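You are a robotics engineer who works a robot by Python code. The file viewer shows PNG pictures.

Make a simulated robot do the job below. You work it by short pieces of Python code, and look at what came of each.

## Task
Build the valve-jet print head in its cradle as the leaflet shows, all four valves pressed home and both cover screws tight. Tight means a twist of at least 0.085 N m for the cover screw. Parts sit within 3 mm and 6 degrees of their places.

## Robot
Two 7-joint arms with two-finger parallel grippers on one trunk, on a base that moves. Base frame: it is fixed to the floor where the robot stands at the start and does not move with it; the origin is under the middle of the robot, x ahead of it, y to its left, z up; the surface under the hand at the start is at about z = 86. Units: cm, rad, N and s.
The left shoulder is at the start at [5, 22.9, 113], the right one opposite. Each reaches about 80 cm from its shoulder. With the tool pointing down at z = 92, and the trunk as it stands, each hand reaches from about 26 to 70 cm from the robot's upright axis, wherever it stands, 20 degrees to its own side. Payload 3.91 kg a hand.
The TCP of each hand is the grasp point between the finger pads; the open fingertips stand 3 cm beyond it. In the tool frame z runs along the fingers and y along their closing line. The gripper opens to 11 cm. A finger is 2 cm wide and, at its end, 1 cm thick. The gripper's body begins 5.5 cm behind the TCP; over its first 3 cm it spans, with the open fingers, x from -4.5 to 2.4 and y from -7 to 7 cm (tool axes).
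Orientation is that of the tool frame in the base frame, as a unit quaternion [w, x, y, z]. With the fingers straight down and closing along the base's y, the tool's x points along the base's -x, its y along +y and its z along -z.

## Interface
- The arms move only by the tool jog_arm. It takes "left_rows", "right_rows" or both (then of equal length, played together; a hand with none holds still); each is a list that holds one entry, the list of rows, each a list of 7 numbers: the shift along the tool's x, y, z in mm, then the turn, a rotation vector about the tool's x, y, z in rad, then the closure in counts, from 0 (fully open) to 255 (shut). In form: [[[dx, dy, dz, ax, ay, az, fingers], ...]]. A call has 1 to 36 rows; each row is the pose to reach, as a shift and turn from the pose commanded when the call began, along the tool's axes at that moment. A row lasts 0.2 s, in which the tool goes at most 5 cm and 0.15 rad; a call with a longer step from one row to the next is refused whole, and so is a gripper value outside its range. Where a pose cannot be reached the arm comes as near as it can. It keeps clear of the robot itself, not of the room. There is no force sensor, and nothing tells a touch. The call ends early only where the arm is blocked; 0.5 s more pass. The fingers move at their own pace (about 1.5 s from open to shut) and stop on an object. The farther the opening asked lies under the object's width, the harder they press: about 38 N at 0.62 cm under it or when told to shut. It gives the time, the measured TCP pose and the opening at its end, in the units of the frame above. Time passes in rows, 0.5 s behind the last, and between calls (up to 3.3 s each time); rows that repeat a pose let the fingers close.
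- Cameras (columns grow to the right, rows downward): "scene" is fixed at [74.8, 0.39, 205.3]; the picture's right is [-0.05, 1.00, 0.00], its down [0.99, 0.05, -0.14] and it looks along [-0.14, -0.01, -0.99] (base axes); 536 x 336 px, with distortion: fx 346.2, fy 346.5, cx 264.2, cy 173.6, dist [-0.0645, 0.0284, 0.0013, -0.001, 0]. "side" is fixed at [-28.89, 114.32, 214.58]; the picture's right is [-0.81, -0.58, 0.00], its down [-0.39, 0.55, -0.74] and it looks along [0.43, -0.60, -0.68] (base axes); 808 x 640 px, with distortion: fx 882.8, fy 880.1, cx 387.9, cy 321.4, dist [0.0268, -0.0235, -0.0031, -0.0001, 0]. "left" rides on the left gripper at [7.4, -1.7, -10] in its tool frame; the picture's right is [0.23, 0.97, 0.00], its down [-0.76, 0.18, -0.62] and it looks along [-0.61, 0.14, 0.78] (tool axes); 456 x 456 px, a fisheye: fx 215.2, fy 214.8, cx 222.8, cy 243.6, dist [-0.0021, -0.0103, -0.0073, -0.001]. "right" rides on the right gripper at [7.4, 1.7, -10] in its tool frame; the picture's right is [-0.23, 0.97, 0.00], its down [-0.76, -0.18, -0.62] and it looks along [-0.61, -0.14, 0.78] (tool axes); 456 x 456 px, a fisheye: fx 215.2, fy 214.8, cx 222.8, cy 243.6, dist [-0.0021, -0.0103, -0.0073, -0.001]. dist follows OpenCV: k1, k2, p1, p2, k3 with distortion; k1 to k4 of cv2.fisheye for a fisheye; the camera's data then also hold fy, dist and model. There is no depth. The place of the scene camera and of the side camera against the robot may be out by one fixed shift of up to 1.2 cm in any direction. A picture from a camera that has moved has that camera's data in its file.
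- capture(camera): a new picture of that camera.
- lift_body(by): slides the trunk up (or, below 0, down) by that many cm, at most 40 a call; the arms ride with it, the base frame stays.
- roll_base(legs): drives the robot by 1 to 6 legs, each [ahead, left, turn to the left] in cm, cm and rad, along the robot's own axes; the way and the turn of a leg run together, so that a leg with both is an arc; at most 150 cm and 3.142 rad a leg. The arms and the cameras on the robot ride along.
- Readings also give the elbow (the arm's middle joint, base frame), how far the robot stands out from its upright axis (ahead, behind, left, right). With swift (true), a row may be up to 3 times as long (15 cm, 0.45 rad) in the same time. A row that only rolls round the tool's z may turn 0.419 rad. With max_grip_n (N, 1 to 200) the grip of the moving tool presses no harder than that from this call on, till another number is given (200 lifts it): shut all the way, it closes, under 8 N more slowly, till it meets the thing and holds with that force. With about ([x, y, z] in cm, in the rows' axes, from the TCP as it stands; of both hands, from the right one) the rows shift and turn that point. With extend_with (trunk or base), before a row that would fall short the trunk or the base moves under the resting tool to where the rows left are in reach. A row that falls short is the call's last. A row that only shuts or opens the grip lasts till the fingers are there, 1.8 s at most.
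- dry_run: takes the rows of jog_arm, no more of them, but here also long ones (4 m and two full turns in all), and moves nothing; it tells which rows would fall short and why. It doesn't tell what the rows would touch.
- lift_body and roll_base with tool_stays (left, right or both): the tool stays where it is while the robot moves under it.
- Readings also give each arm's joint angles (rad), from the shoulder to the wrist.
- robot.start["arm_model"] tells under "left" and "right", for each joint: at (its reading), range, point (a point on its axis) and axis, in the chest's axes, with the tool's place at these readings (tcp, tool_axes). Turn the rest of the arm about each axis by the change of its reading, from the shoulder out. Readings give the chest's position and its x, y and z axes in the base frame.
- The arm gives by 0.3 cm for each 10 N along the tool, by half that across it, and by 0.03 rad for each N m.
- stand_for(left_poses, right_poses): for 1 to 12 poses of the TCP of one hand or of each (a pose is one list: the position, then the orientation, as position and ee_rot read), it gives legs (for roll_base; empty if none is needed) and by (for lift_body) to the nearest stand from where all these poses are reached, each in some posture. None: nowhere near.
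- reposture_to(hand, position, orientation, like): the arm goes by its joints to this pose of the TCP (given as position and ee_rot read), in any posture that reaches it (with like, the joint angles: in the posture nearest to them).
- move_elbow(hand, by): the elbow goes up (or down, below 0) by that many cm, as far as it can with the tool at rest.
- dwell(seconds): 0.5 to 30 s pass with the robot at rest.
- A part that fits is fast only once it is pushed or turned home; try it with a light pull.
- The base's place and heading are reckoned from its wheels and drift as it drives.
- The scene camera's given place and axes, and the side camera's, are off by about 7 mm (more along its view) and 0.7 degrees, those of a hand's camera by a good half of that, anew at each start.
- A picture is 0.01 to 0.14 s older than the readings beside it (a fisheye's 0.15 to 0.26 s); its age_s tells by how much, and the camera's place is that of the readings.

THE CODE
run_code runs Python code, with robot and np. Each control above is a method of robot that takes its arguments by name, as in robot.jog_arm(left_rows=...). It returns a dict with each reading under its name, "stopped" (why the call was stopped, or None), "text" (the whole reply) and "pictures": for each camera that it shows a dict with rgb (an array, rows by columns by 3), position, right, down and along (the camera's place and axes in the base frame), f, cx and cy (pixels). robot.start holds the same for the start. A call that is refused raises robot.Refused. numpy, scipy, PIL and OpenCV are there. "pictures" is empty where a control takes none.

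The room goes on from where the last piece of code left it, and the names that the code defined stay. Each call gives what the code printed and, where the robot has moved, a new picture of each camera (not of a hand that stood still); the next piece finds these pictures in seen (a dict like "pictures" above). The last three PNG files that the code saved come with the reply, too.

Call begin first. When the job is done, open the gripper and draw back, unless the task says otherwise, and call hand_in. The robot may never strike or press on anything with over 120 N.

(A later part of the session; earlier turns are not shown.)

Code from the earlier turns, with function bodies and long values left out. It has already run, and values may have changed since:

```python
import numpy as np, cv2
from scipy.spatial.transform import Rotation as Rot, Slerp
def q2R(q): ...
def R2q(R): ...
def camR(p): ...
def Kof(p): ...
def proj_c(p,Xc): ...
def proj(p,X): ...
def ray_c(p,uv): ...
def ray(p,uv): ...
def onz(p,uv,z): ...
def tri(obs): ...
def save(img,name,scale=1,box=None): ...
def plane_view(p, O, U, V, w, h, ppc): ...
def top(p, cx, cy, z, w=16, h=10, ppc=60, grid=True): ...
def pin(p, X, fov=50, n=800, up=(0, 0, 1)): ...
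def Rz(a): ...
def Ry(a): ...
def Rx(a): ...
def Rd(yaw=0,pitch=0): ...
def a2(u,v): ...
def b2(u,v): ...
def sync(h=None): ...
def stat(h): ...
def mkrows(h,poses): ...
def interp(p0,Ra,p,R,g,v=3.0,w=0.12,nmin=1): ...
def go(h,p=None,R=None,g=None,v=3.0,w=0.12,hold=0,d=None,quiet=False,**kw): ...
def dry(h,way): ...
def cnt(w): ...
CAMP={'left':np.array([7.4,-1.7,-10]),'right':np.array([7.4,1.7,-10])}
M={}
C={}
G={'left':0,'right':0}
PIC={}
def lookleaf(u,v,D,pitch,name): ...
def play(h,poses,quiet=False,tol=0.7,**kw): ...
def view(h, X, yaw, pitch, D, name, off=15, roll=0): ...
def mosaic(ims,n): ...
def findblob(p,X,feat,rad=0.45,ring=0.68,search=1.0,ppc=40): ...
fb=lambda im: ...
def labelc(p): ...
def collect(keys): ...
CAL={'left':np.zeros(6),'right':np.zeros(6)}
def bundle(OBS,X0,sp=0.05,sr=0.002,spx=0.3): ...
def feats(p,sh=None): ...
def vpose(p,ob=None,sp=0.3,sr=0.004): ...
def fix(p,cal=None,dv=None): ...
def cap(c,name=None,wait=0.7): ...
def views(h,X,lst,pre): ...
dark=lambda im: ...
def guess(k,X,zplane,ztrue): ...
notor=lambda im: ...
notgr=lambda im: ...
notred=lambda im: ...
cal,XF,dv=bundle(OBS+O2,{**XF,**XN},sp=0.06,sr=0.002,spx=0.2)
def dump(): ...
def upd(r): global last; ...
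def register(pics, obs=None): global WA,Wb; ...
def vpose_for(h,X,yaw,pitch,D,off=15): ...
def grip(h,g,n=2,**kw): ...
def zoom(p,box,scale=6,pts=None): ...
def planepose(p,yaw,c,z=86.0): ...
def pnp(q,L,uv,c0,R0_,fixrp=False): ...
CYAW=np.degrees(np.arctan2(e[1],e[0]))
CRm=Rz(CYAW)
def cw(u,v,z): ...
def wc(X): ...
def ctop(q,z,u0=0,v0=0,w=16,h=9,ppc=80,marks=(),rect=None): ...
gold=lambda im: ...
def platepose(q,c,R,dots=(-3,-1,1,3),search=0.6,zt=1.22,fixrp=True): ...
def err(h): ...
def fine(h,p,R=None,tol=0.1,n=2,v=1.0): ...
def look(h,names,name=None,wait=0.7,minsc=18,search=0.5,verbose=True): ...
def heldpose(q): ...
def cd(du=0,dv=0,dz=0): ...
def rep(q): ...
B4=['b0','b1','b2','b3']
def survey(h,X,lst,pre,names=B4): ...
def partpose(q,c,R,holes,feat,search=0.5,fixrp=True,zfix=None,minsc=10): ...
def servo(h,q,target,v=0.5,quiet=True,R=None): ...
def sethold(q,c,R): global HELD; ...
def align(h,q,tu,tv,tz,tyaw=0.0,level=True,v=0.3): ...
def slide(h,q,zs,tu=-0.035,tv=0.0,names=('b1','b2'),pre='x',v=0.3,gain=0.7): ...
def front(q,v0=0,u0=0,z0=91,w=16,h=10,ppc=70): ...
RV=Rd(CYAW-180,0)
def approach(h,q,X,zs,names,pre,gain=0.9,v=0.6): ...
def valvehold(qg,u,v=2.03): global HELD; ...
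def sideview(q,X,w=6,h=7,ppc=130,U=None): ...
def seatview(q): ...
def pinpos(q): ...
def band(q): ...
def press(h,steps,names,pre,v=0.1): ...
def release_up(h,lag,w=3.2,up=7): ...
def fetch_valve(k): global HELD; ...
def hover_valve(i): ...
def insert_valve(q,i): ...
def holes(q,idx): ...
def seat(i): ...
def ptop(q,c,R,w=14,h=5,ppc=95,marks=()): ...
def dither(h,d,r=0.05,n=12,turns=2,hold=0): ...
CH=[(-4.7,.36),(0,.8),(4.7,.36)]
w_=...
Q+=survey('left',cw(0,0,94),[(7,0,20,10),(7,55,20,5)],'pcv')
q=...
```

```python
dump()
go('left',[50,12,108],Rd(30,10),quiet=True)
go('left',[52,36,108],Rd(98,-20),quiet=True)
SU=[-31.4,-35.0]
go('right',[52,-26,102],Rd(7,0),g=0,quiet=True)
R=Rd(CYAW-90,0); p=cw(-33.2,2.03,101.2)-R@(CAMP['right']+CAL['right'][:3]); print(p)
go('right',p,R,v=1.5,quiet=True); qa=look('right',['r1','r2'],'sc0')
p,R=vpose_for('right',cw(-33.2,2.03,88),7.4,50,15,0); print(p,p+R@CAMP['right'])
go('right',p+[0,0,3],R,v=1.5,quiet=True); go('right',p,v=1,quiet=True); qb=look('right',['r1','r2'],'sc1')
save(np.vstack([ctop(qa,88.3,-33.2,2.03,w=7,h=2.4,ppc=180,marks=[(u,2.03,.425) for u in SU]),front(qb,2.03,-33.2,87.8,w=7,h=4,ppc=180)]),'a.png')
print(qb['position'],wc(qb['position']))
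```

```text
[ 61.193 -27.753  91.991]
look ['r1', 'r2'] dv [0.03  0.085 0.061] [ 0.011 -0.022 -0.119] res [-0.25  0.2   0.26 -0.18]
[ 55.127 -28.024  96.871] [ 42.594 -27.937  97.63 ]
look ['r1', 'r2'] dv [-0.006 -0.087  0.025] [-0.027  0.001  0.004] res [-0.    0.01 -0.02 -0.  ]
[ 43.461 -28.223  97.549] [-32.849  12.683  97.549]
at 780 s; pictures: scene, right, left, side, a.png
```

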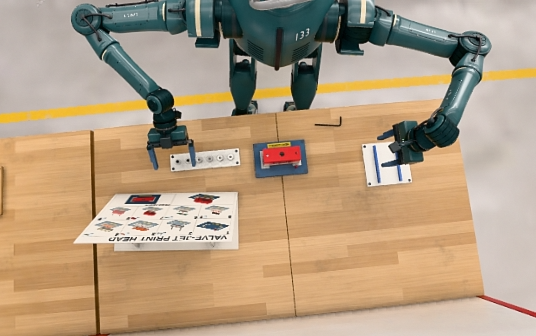

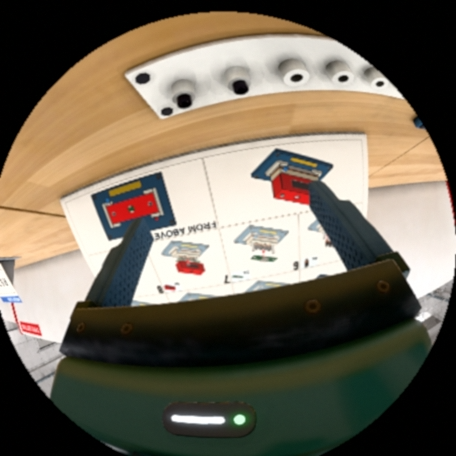

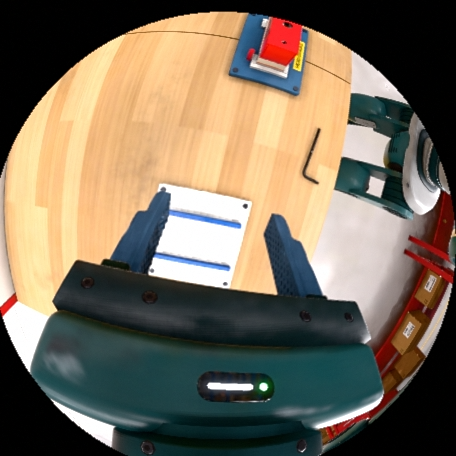

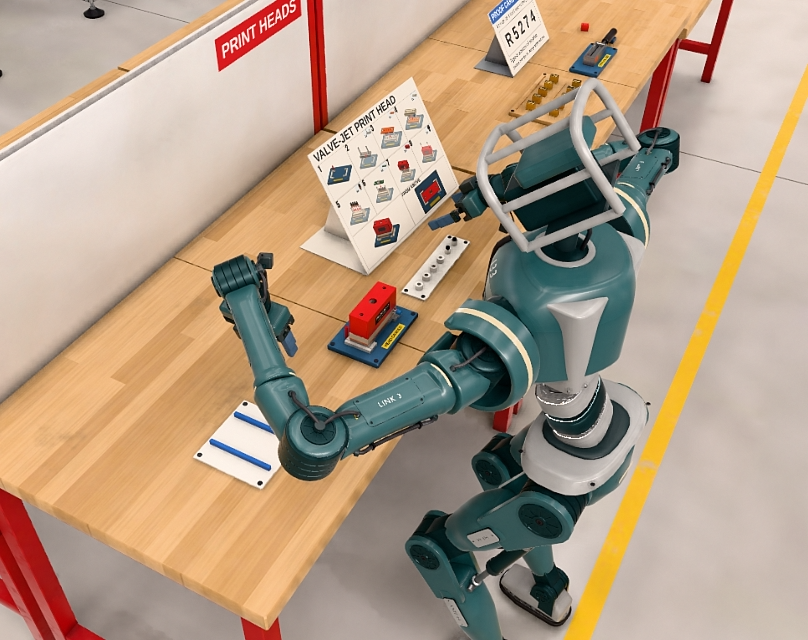

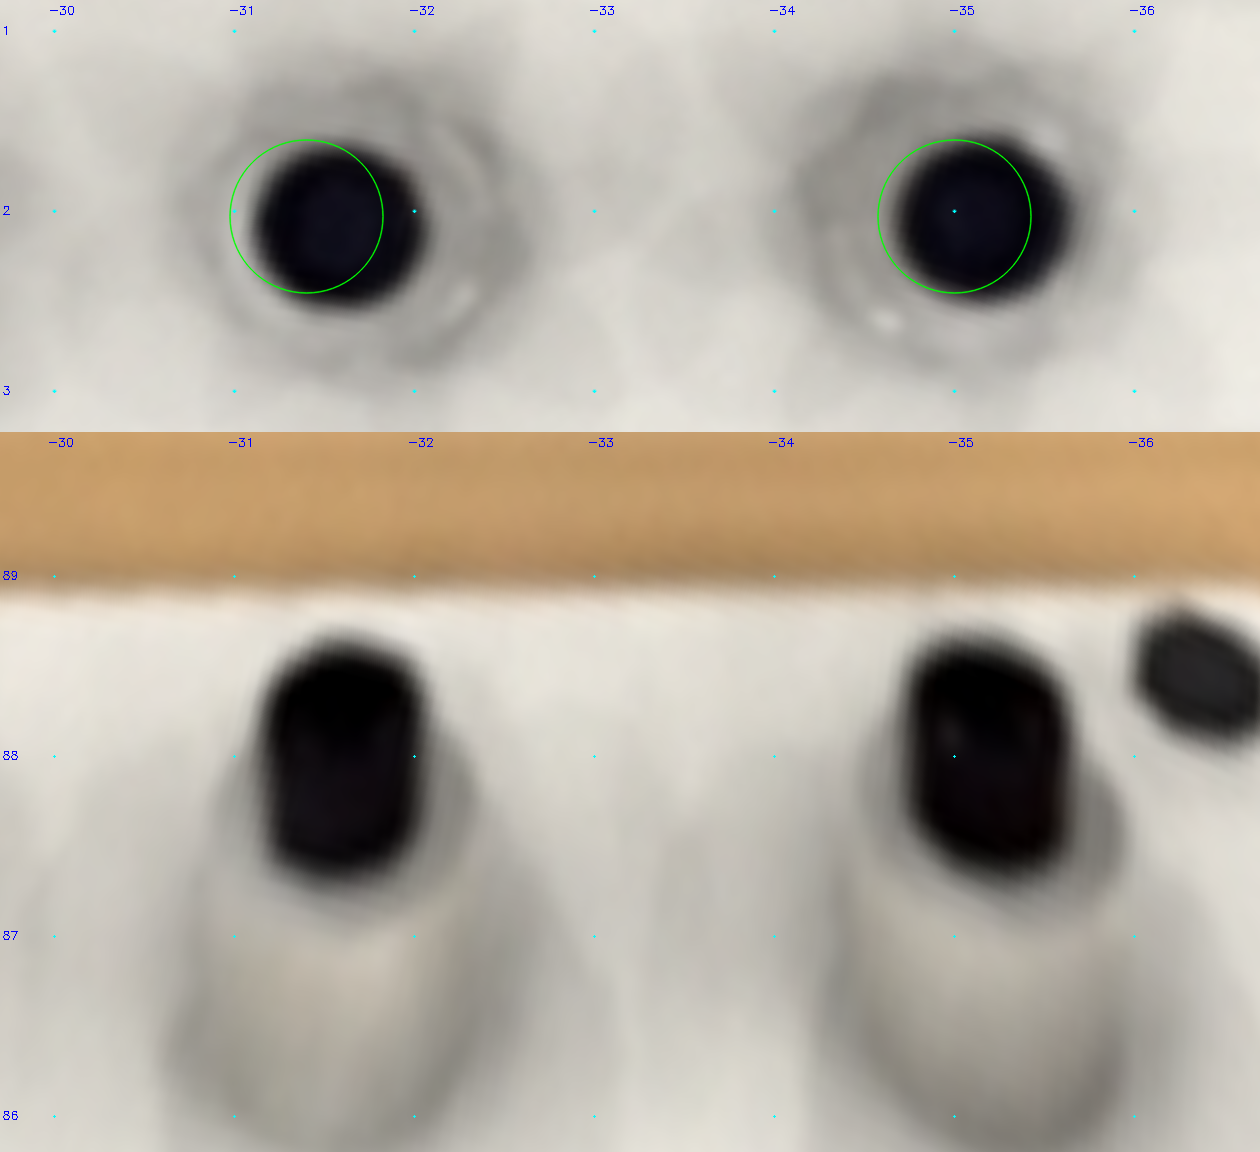

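```python
SU=[-31.57,-35.17];SV=2.06
go('right',[52,-24,104],Rd(0,10),g=cnt(0.9),quiet=True)
go('right',cw(-2.5,0,103),RV,quiet=True)
go('right',cw(-2.5,0,98.6),v=0.8,quiet=True)
q=look('right',['b0','b3'],'t0')
for i in range(9):
    print('cmd %.2f seen %.3f read %.2f'%(C['right'][0][2],q['Tp'][2],M['right'][0][2]))
    if q['Tp'][2]-C['right'][0][2]>0.3: break
    go('right',d=[0,0,-0.13],v=0.13,quiet=True); q=look('right',['b0','b3'],'t1',verbose=False)
go('right',d=[0,0,4],v=1,quiet=True)
save(zoom(PIC['t1'],(170,140,290,260),7),'a.png')
```

```text
look ['b0', 'b3'] dv [-0.107 -0.04  -0.024] [-0.023  0.054 -0.064] res [-0.03  0.2  -0.07 -0.16]
cmd 98.60 seen 98.536 read 98.56
cmd 98.47 seen 98.454 read 98.45
cmd 98.34 seen 98.348 read 98.35
cmd 98.21 seen 98.265 read 98.30
cmd 98.08 seen 98.147 read 98.20
cmd 97.95 seen 97.996 read 98.09
cmd 97.82 seen 97.948 read 97.86
cmd 97.69 seen 97.930 read 97.85
cmd 97.56 seen 97.920 read 97.85
at 797 s; pictures: scene, right, side, a.png
```

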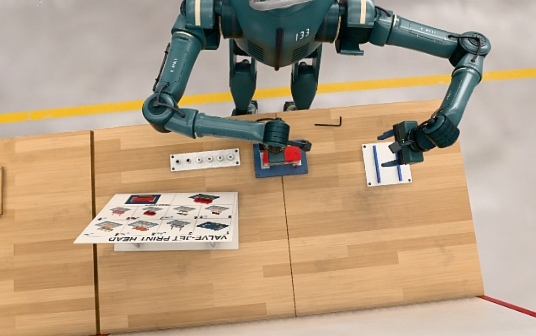

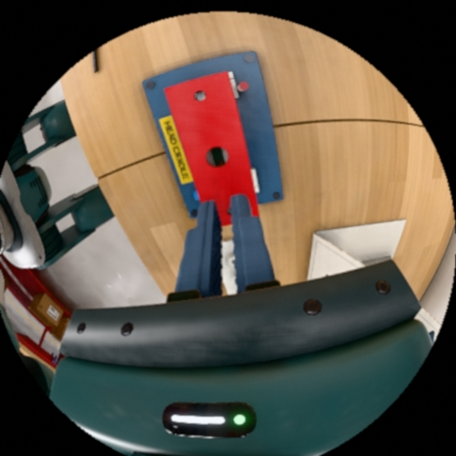

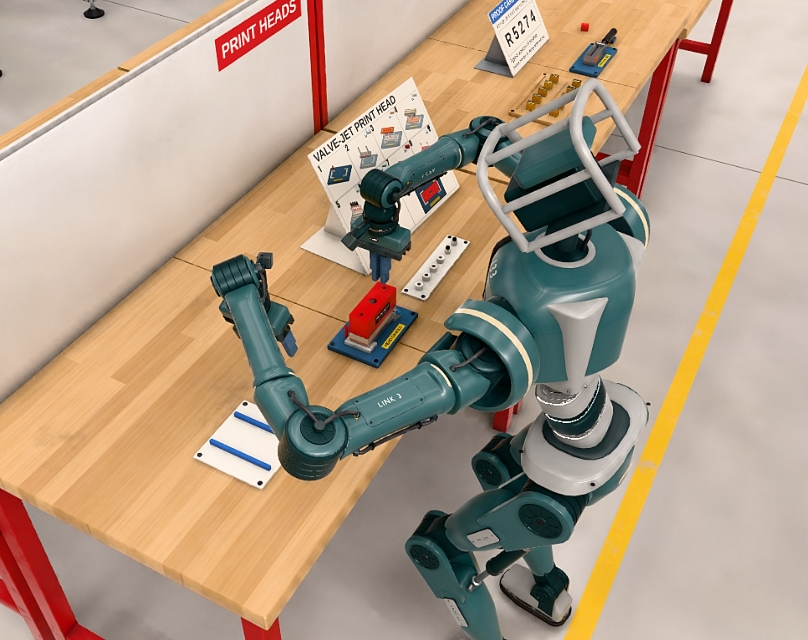

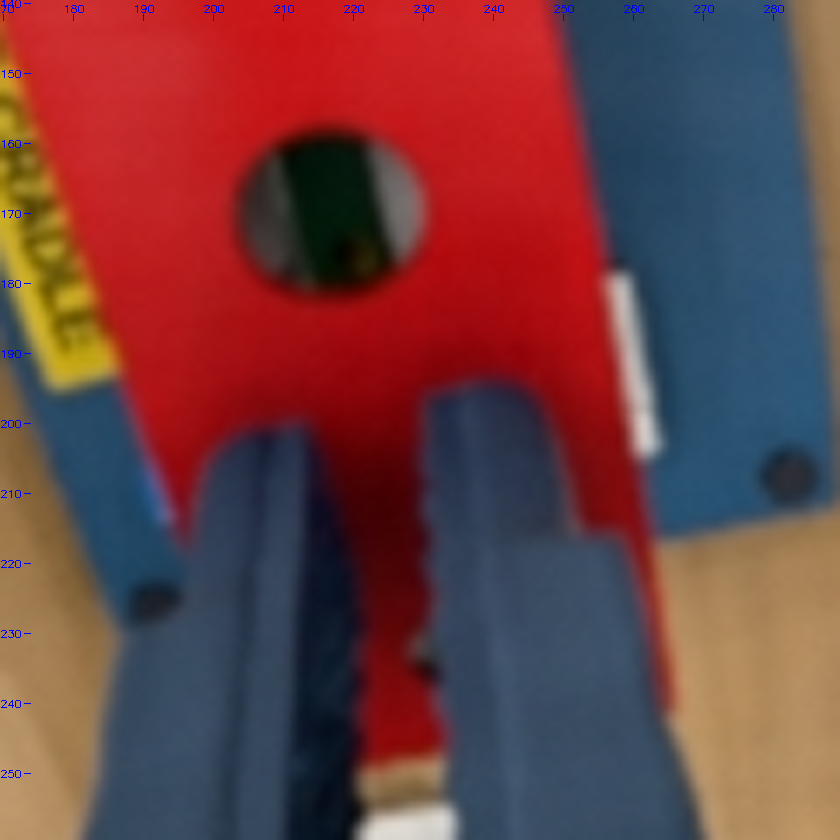

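```python
RS=Rd(CYAW-90,0)
def head(q,X,search=0.4):
    # centre of a dark screw head (mid height), in the cradle frame
    uv,s_,Y=findblob(q,X,dark,rad=0.47,ring=0.68,search=search); return Y,s_
go('right',[52,-15,105],RS,g=cnt(2.2),quiet=True)
go('right',cw(SU[0],SV,98),quiet=True)
go('right',cw(SU[0],SV,93),v=1,quiet=True)
q=look('right',['r1','r2'],'sa0'); print(wc(q['Tp']),wc(head(q,cw(SU[0],SV,87.97))[0]))
for i,z in enumerate((91.7,90.85)):
    Y,s_=head(q,cw(SU[0],SV,87.97)); d=np.array([Y[0],Y[1],z])-q['Tp']; d[:2]*=0.75
    go('right',d=d,v=0.4,quiet=True); q=look('right',['r1','r2'],'sa%d'%(i+1)); print(wc(q['Tp']),wc(head(q,cw(SU[0],SV,87.97))[0]))
save(np.hstack([zoom(PIC[k],(180,160,280,260),6) for k in ('sa1','sa2')]),'a.png')
```

```text
look ['r1', 'r2'] dv [ 0.087 -0.047  0.008] [-0.011 -0.008  0.006] res [-0.05 -0.07  0.04  0.1 ]
[-31.716   2.225  93.038] [-31.6     1.881  87.97 ]
look ['r1', 'r2'] dv [-0.046 -0.054  0.013] [-0.011  0.016  0.019] res [ 0.09 -0.03 -0.1   0.01]
[-31.744   1.918  91.703] [-31.623   1.857  87.97 ]
look ['r1', 'r2'] dv [ 0.087 -0.013  0.011] [-0.004 -0.005  0.009] res [-0.03 -0.04  0.03  0.06]
[-31.634   1.821  90.861] [-31.618   1.846  87.97 ]
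at 807 s; pictures: scene, right, side, a.png
```

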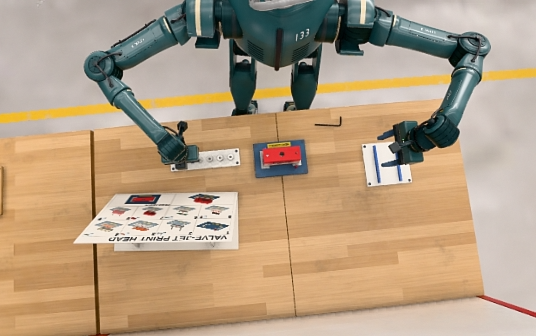

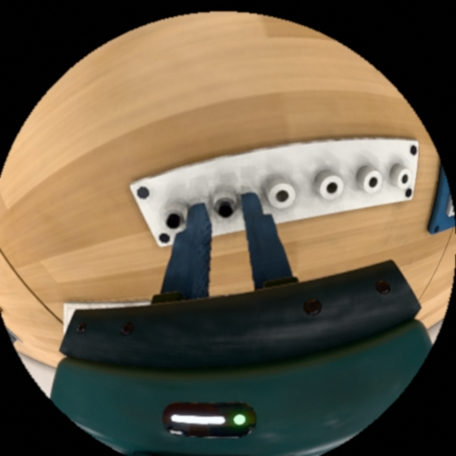

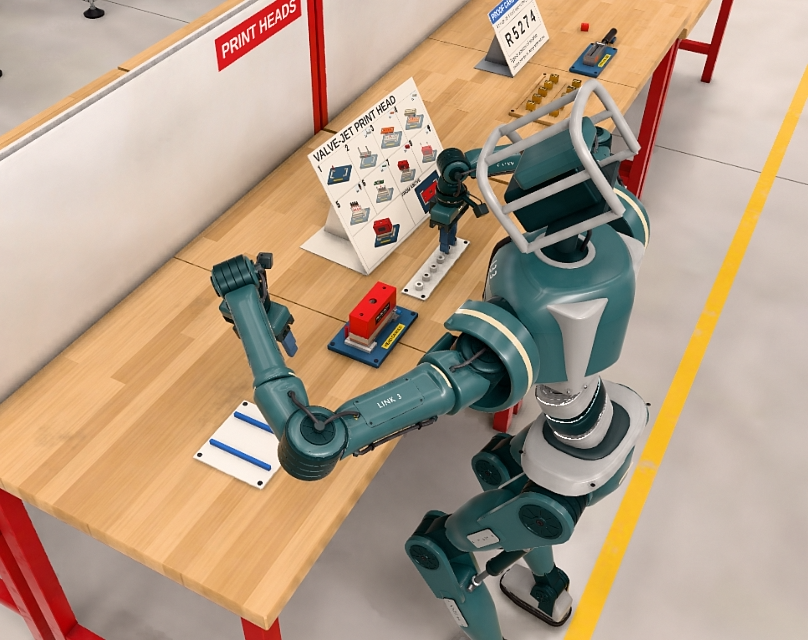

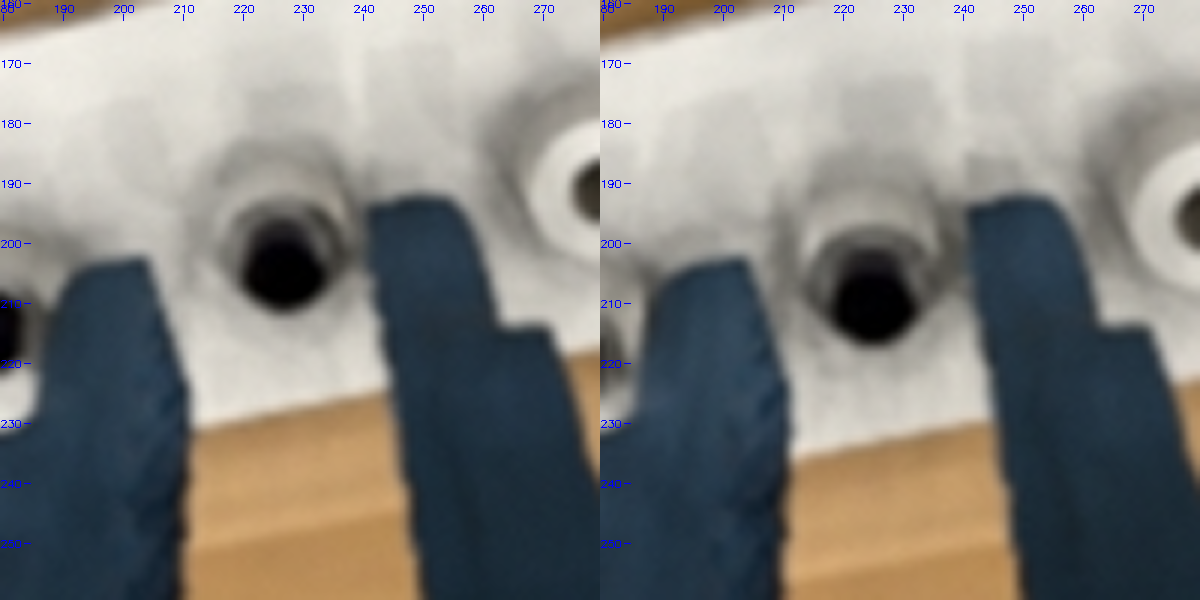

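```python
for i in range(3):
    Y,s_=head(q,cw(SU[0],SV,88.26)); Y=(Y+cw(SU[0]-0.02,SV,88.26))/2; d=np.array([Y[0],Y[1],90.75])-q['Tp']; print('off',wc(Y)-wc(q['Tp']))
    if np.abs(d).max()<0.07: break
    d[:2]*=0.8; go('right',d=d,v=0.3,quiet=True); q=look('right',['r1','r2'],'sb%d'%i,verbose=False)
print(wc(q['Tp']),wc(head(q,cw(SU[0],SV,88.26))[0]))
grip('right',255,max_grip_n=20,quiet=True); upd(robot.dwell(seconds=1)); stat('right')
qg=look('right',['r1','r2'],'sg'); print(wc(qg['Tp']))
c=cw(SU[0]-0.02,SV-0.02,87.67); HELD=(qg['TR'].T@(c-qg['Tp']),qg['TR'].T@CRm); print('held',HELD[0])
go('right',d=[0,0,1.5],v=0.25,quiet=True); go('right',d=[0,0,4],v=1,quiet=True)
q=look('right',[],'sh'); stat('right')
save(np.hstack([zoom(PIC[k],(190,170,270,250),7) for k in ('sg','sh')]),'a.png')
```

```text
off [ 0.047  0.22  -2.601]
off [-0.068  0.016 -2.518]
[-31.518   2.018  90.778] [-31.583   2.008  88.26 ]
right t 810.8 meas [ 53.771 -25.499  90.76 ] err [-0.16  -0.14   0.062] rot err deg [ 0.236 -0.1    0.136] gap 0.83 stop None
look ['r1', 'r2'] dv [ 0.1   -0.039  0.007] [-0.007 -0.001  0.011] res [-0.04 -0.07  0.03  0.1 ]
[-31.524   2.015  90.767]
held [ 0.032 -0.077  3.097]
right t 814.9 meas [ 53.851 -25.669  96.24 ] err [-0.08  -0.31   0.042] rot err deg [ 0.236 -0.1    0.136] gap 0.83 stop None
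at 815 s; pictures: scene, right, side, a.png
```

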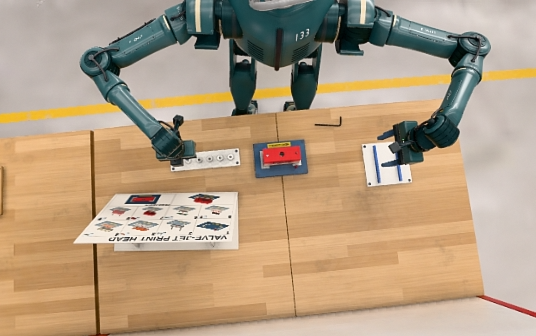

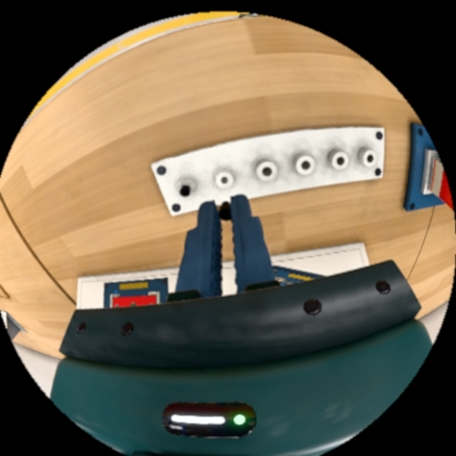

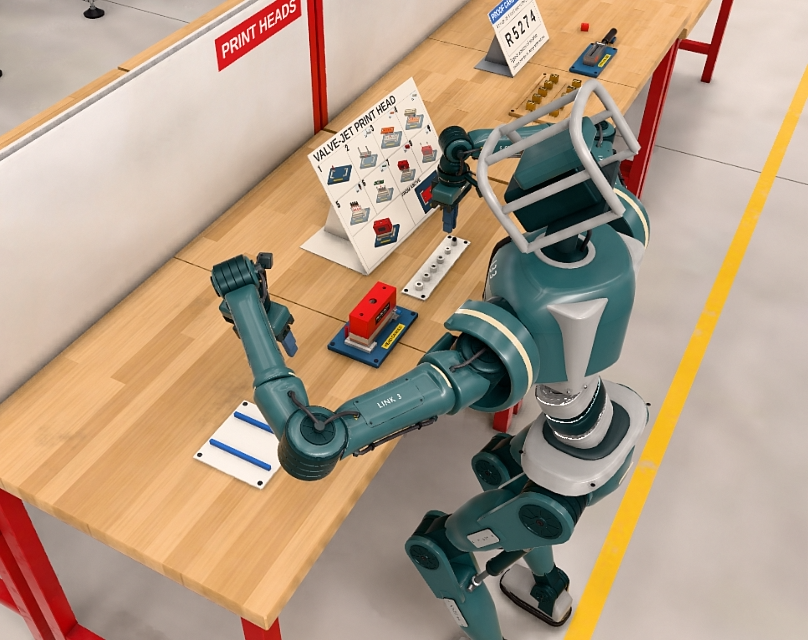

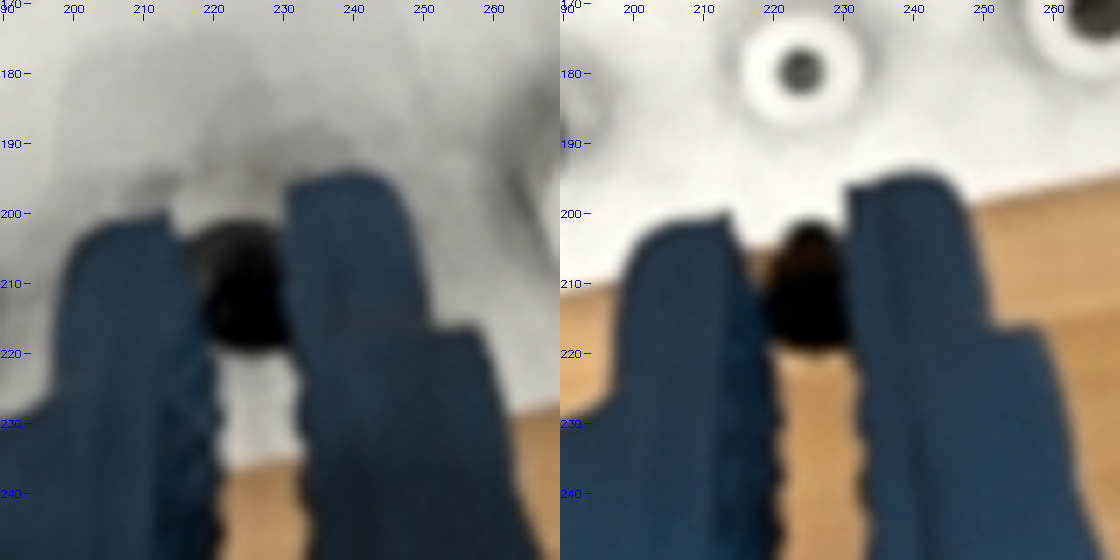

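```python
go('right',d=[0,0,6],v=2,quiet=True)
go('right',cw(-6,0,114),v=2.5,quiet=True)
Rl=Rd(CYAW,-90); pl=cw(-6+15,0,110.6)-Rl@CAMP['left']; print(pl)
go('left',pl+[0,14,3],Rl,g=0,quiet=True)
go('left',pl,v=2,quiet=True)
ql=look('left',[],'sside')
X=M['right'][0]+M['right'][1]@HELD[0]; print(X,wc(X))
save(sideview(ql,X,w=5,h=5,ppc=180),'a.png')
```

```text
[ 50.26    4.773 103.2  ]
[ 52.569  -0.379 110.903] [ -6.406   0.072 110.903]
at 824 s; pictures: scene, right, left, side, a.png
```

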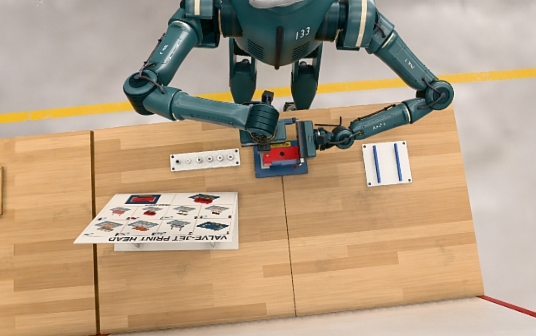

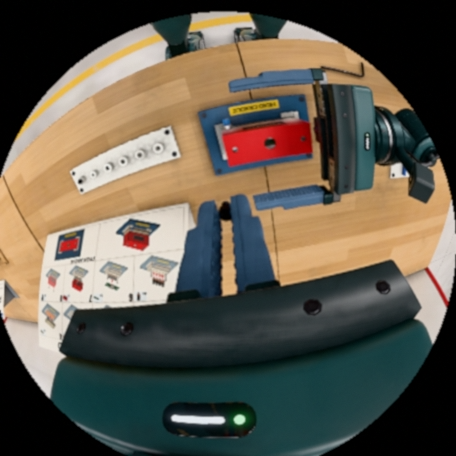

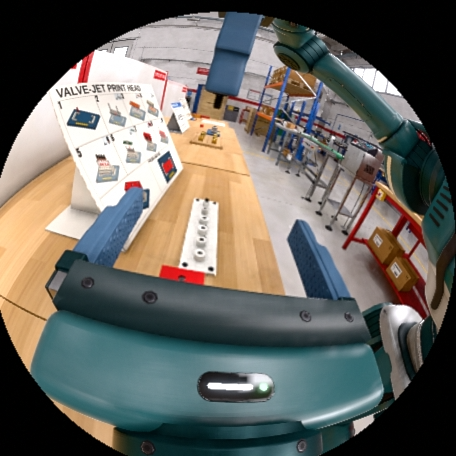

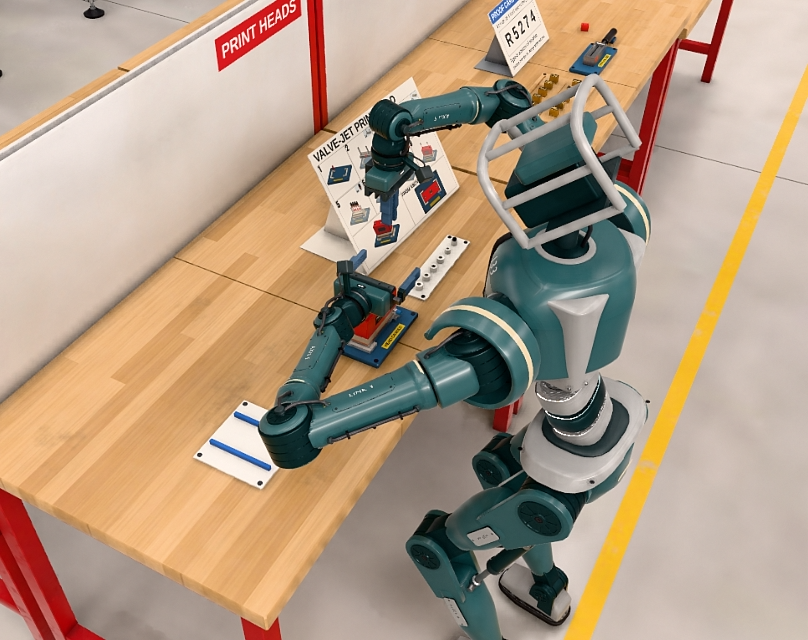

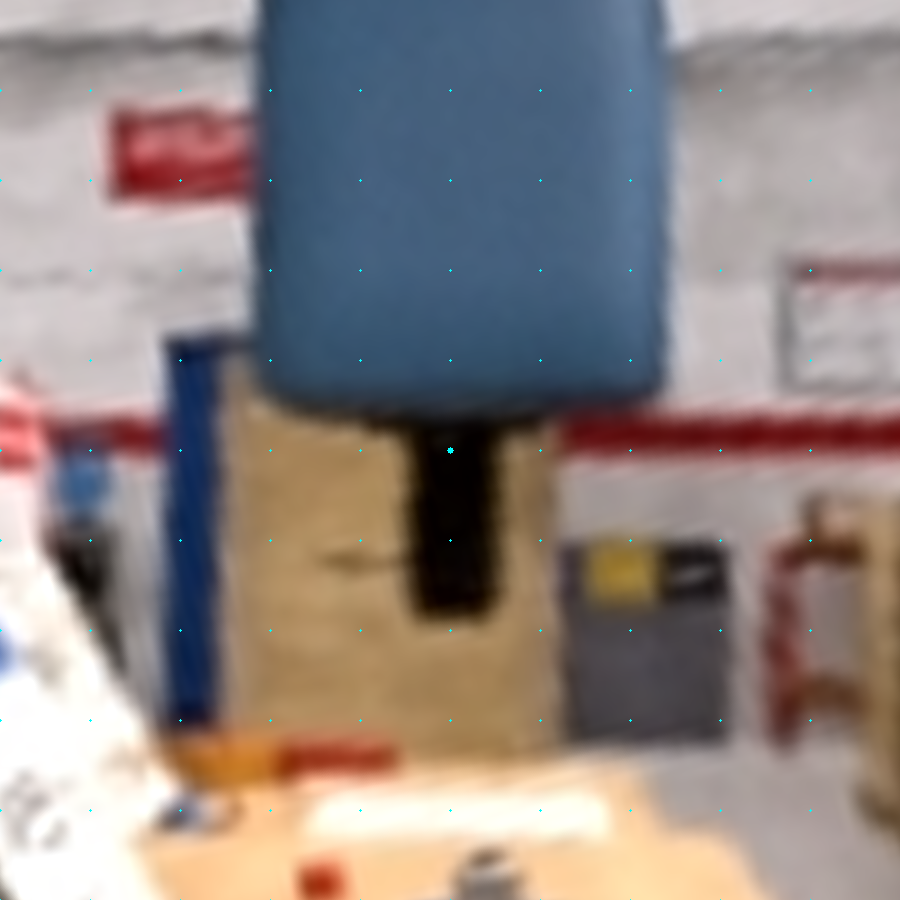

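```python
go('left',d=[0,14,4],v=2,quiet=True)
go('left',[52,38,110],Rd(98,-30),quiet=True)
HELD=(np.array([0.0,-0.02,3.07]),HELD[1])
HU,HV=-4.65,-0.04
go('right',cw(HU,HV,104),v=2,quiet=True)
go('right',cw(HU,HV,101.5),v=0.6,quiet=True)
q=look('right',['b2','b3'],'sp0'); rep(q)
im0=ctop(q,95.0,HU,0,w=5,h=4,ppc=120,marks=[(HU,HV,.36)])
q=slide('right',q,[97.2,96.6,96.25],HU,HV,('b2','b3'),'sp',gain=0.65)
w_=wc(heldpose(q)[0])
save(np.vstack([np.hstack([im0,ctop(q,95.0,HU,0,w=5,h=4,ppc=120,marks=[(HU,HV,.36)])]),np.hstack([ctop(q,w_[2]-1,HU,0,w=5,h=4,ppc=120,marks=[(w_[0],w_[1],.24)]),ctop(q,w_[2]+.55,HU,0,w=5,h=4,ppc=120,marks=[(w_[0],w_[1],.43)])])]),'a.png')
```

```text
look ['b2', 'b3'] dv [-0.006  0.098 -0.033] [ 0.046 -0.002 -0.107] res [ 0.03 -0.12 -0.01  0.12]
held part in cradle frame [-4.85  -0.019 98.487] [-0.232  0.283  0.128]
held part in cradle frame [-4.698 -0.044 97.181] [-0.205  0.287  0.158]
   err [ 0.061 -0.206 -0.003] [-0.114 -0.007  0.021]
held part in cradle frame [-4.726 -0.046 96.628] [-0.232  0.165  0.129]
   err [ 0.048 -0.327  0.088] [0.    0.    0.021]
held part in cradle frame [-4.603 -0.067 96.279] [-0.239  0.289  0.137]
   err [ 0.049 -0.205  0.086] [-0.114 -0.007  0.021]
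at 837 s; pictures: scene, right, left, side, a.png
```

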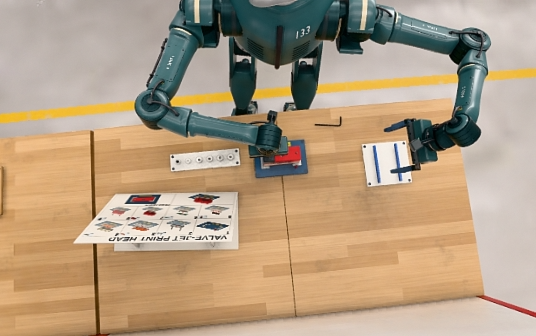

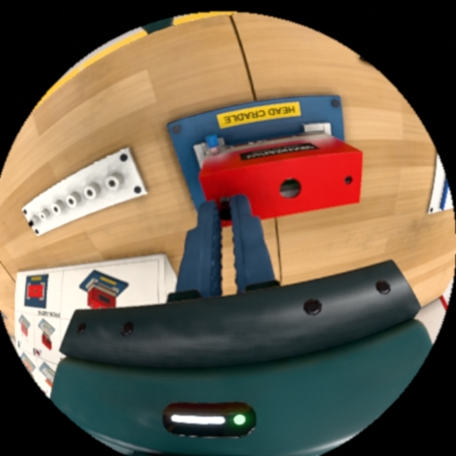

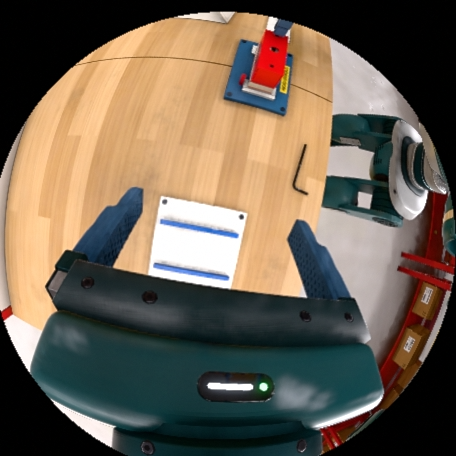

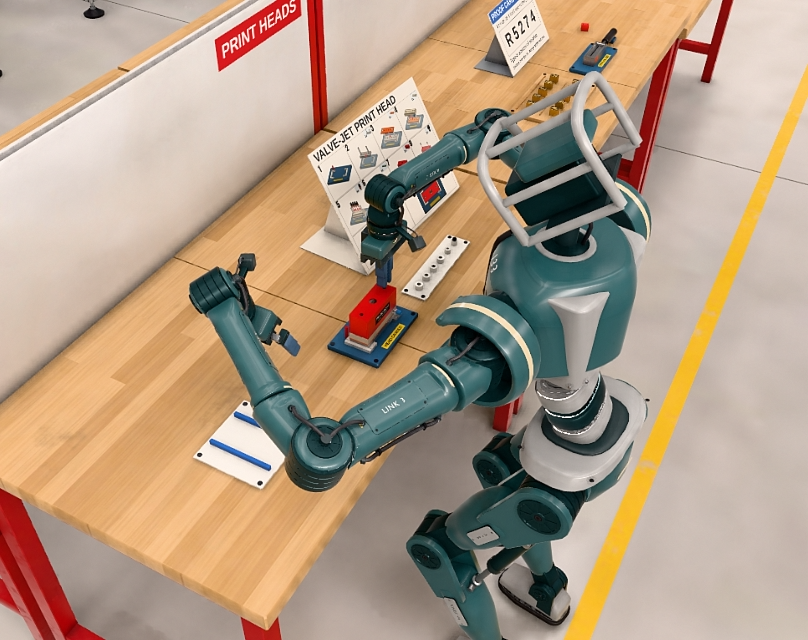

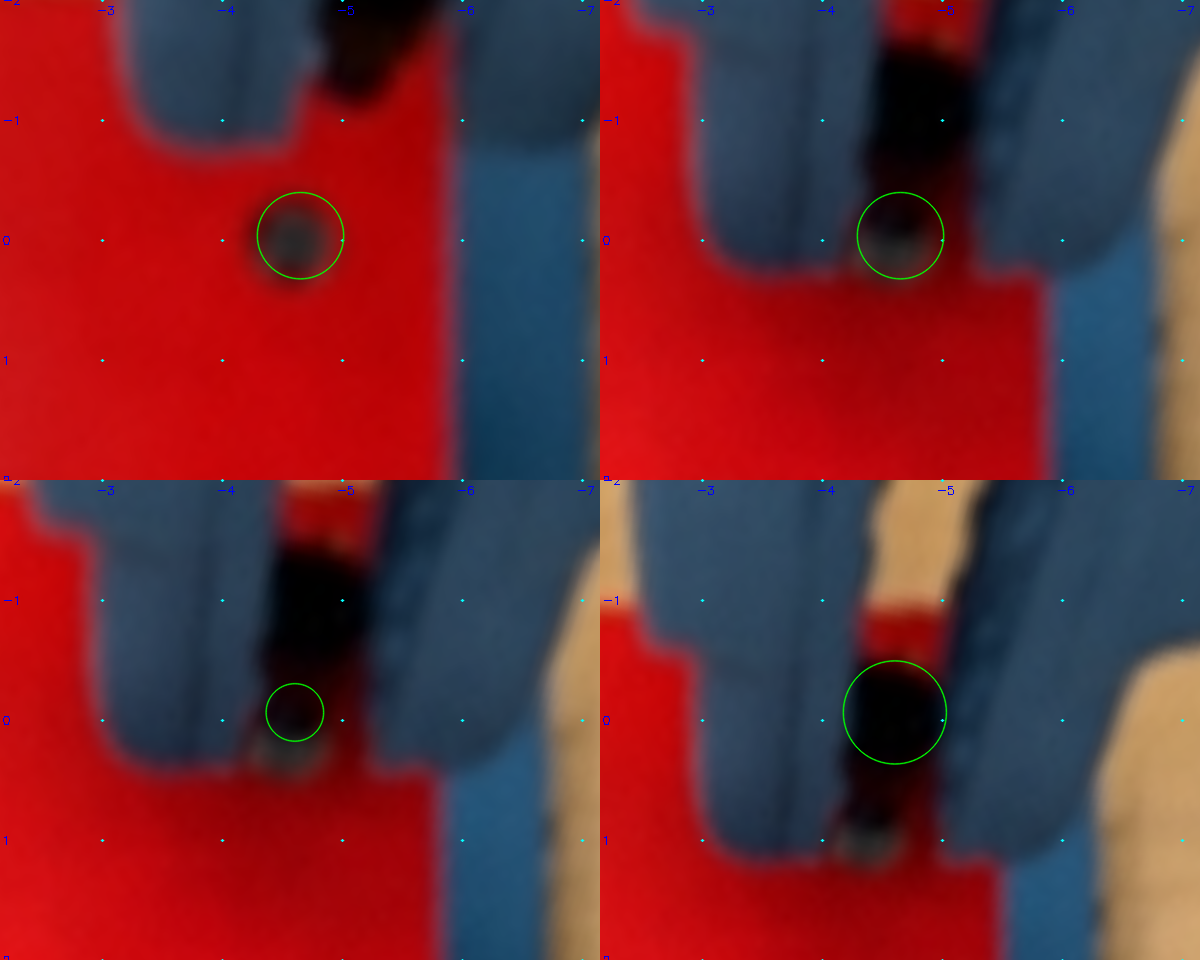

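```python
HU,HV=-4.61,-0.005
def st(q,tag=''):
    w_=wc(heldpose(q)[0]); print(tag,'screw',w_,'lag %.2f'%(q['Tp'][2]-C['right'][0][2]),'yaw lag %.2f'%np.degrees(Rot.from_matrix(q['TR']@C['right'][1].T).as_rotvec()[2]),'gap',last['right_finger_gap']); return w_
w_=st(q)
go('right',d=cd(0.6*(HU-w_[0]),0.6*(HV-w_[1]),95.8-w_[2]),v=0.15,quiet=True)
q=look('right',['b2','b3'],'sq0',verbose=False); w_=st(q)
dither('right',cd(0.4*(HU-w_[0]),0.4*(HV-w_[1]),-0.3),r=0.04,n=14)
q=look('right',['b2','b3'],'sq1',verbose=False); w_=st(q)
for i in range(5):
    if q['Tp'][2]-C['right'][0][2]>0.22 or w_[2]<95.1: break
    go('right',d=[0,0,-0.12],v=0.12,quiet=True); q=look('right',['b2','b3'],'sq2',verbose=False); w_=st(q)
save(np.hstack([zoom(PIC[k],(195,180,255,240),7) for k in ('sh','sq0','sq2' if 'sq2' in PIC else 'sq1')]),'a.png')
```

```text
screw [-4.603 -0.067 96.279] lag 0.10 yaw lag -0.09 gap 0.83
 screw [-4.654  0.023 95.707] lag 0.00 yaw lag -0.10 gap 0.83
 screw [-4.637 -0.016 95.525] lag 0.12 yaw lag -0.09 gap 0.83
 screw [-4.636 -0.011 95.527] lag 0.24 yaw lag -0.08 gap 0.83
at 844 s; pictures: scene, right, side, a.png
```

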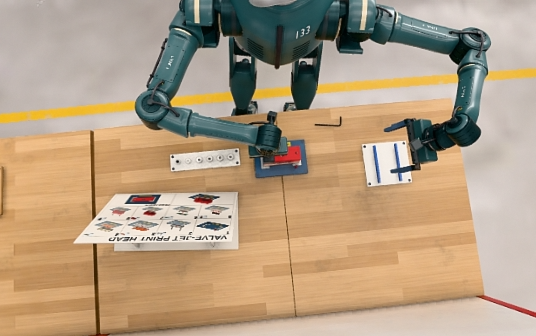

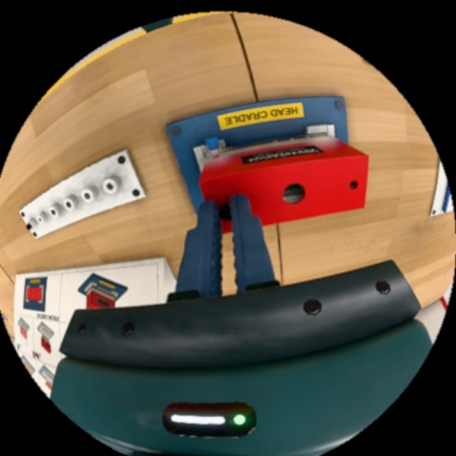

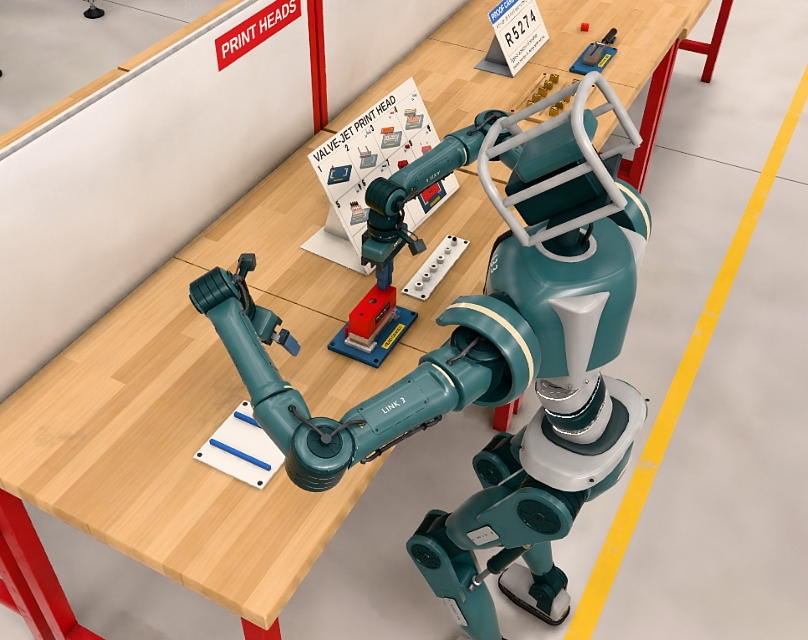

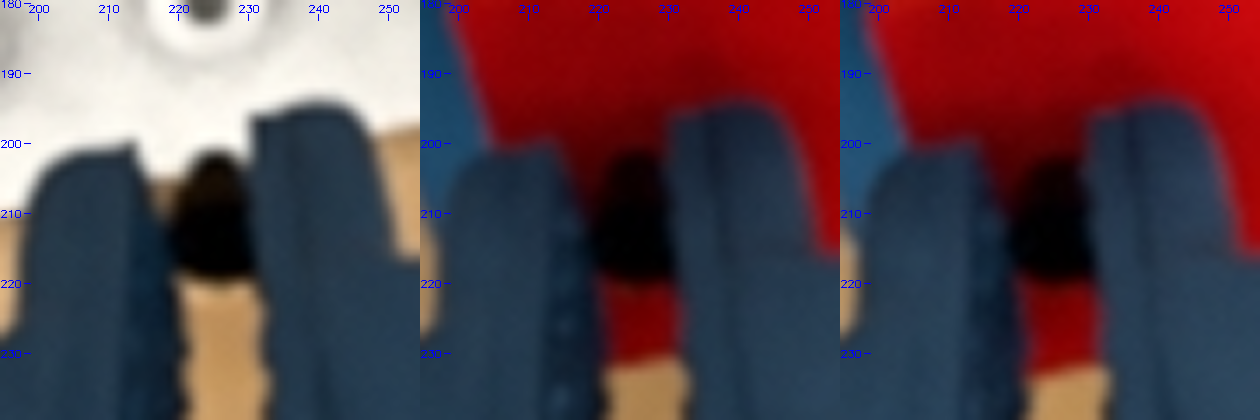

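```python
GM=np.zeros((456,456),np.uint8)
cv2.fillPoly(GM,[np.array([(40,330),(70,292),(150,285),(170,225),(185,192),(258,184),(278,212),(300,268),(400,250),(440,300),(455,455),(0,455)])],1)
def vis(q,X):
    uv=proj(q,X)[0]
    if np.hypot(uv[0]-222.8,uv[1]-243.6)>215 or not(0<uv[0]<455 and 0<uv[1]<455) or GM[int(uv[1]),int(uv[0])]: return False
    L=wc(X+np.linspace(0,1,200)[:,None]*(q['position']-X))
    if ((abs(L[:,0])<6.7)&(abs(L[:,1])<2.9)&(L[:,2]<95.3)).any(): return False
    if ((np.hypot(L[:,0]-4.9,L[:,1]+3.55)<0.95)&(L[:,2]<90.8)).any(): return False
    return True
def alook(name=None,verbose=False):
    upd(robot.dwell(seconds=0.7)); q=fix(dict(cam='right',tp=M['right'][0],tR=M['right'][1],**{k:PIC['sq0'][k] for k in ('f','fy','cx','cy','dist','model')}))
    names=[n for n in B4+['r0','r3'] if vis(q,XF[n])]
    q=look('right',names,name,wait=0,verbose=verbose); q['names']=names; return q
def yaw_of(R): return np.degrees(np.arctan2(-R[1,0],-R[0,0]))
YAW=[yaw_of(C['right'][1])]
def turn(deg,w=0.2,g=None,dz=0):
    h='right'; p0,R=C[h]; g=G[h] if g is None else g
    left=deg
    while abs(left)>1e-6:
        s=np.clip(left,-170,170); left-=s; p0,R=C[h]
        n=int(np.ceil(abs(np.radians(s))/(w if dz==0 else min(w,0.14))))
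        ps=[(p0+R@[0,0,-dz*s/deg*i/n],R@Rz(-s*i/n),g) for i in range(1,n+1)]
        play(h,ps,quiet=True,tol=1.2); YAW[0]+=s
for i in range(3):
    turn(-90); q=alook('st%d_'%i); print(q['names'],end=' '); w_=st(q,'yaw %.0f'%YAW[0])
print(last["right joints allow a turn about the tool's z of"])
save(np.hstack([zoom(PIC['st%d_'%i],(195,180,255,240),7) for i in range(3)]),'a.png')
```

```text
['b0', 'b1'] yaw -83 screw [-4.625 -0.002 95.518] lag 0.23 yaw lag -0.07 gap 0.83
['b0', 'b1', 'r0', 'r3'] yaw -173 screw [-4.618 -0.005 95.415] lag 0.13 yaw lag -0.31 gap 0.83
['b1', 'b2', 'r0', 'r3'] yaw -263 screw [-4.691 -0.004 95.354] lag 0.07 yaw lag -0.45 gap 0.83
Traceback (most recent call last):
  File "code93", line 27, in <module>
    print(last["right joints allow a turn about the tool's z of"])
          ~~~~^^^^^^^^^^^^^^^^^^^^^^^^^^^^^^^^^^^^^^^^^^^^^^^^^^^
KeyError: "right joints allow a turn about the tool's z of"
at 852 s; pictures: scene, right, side
```

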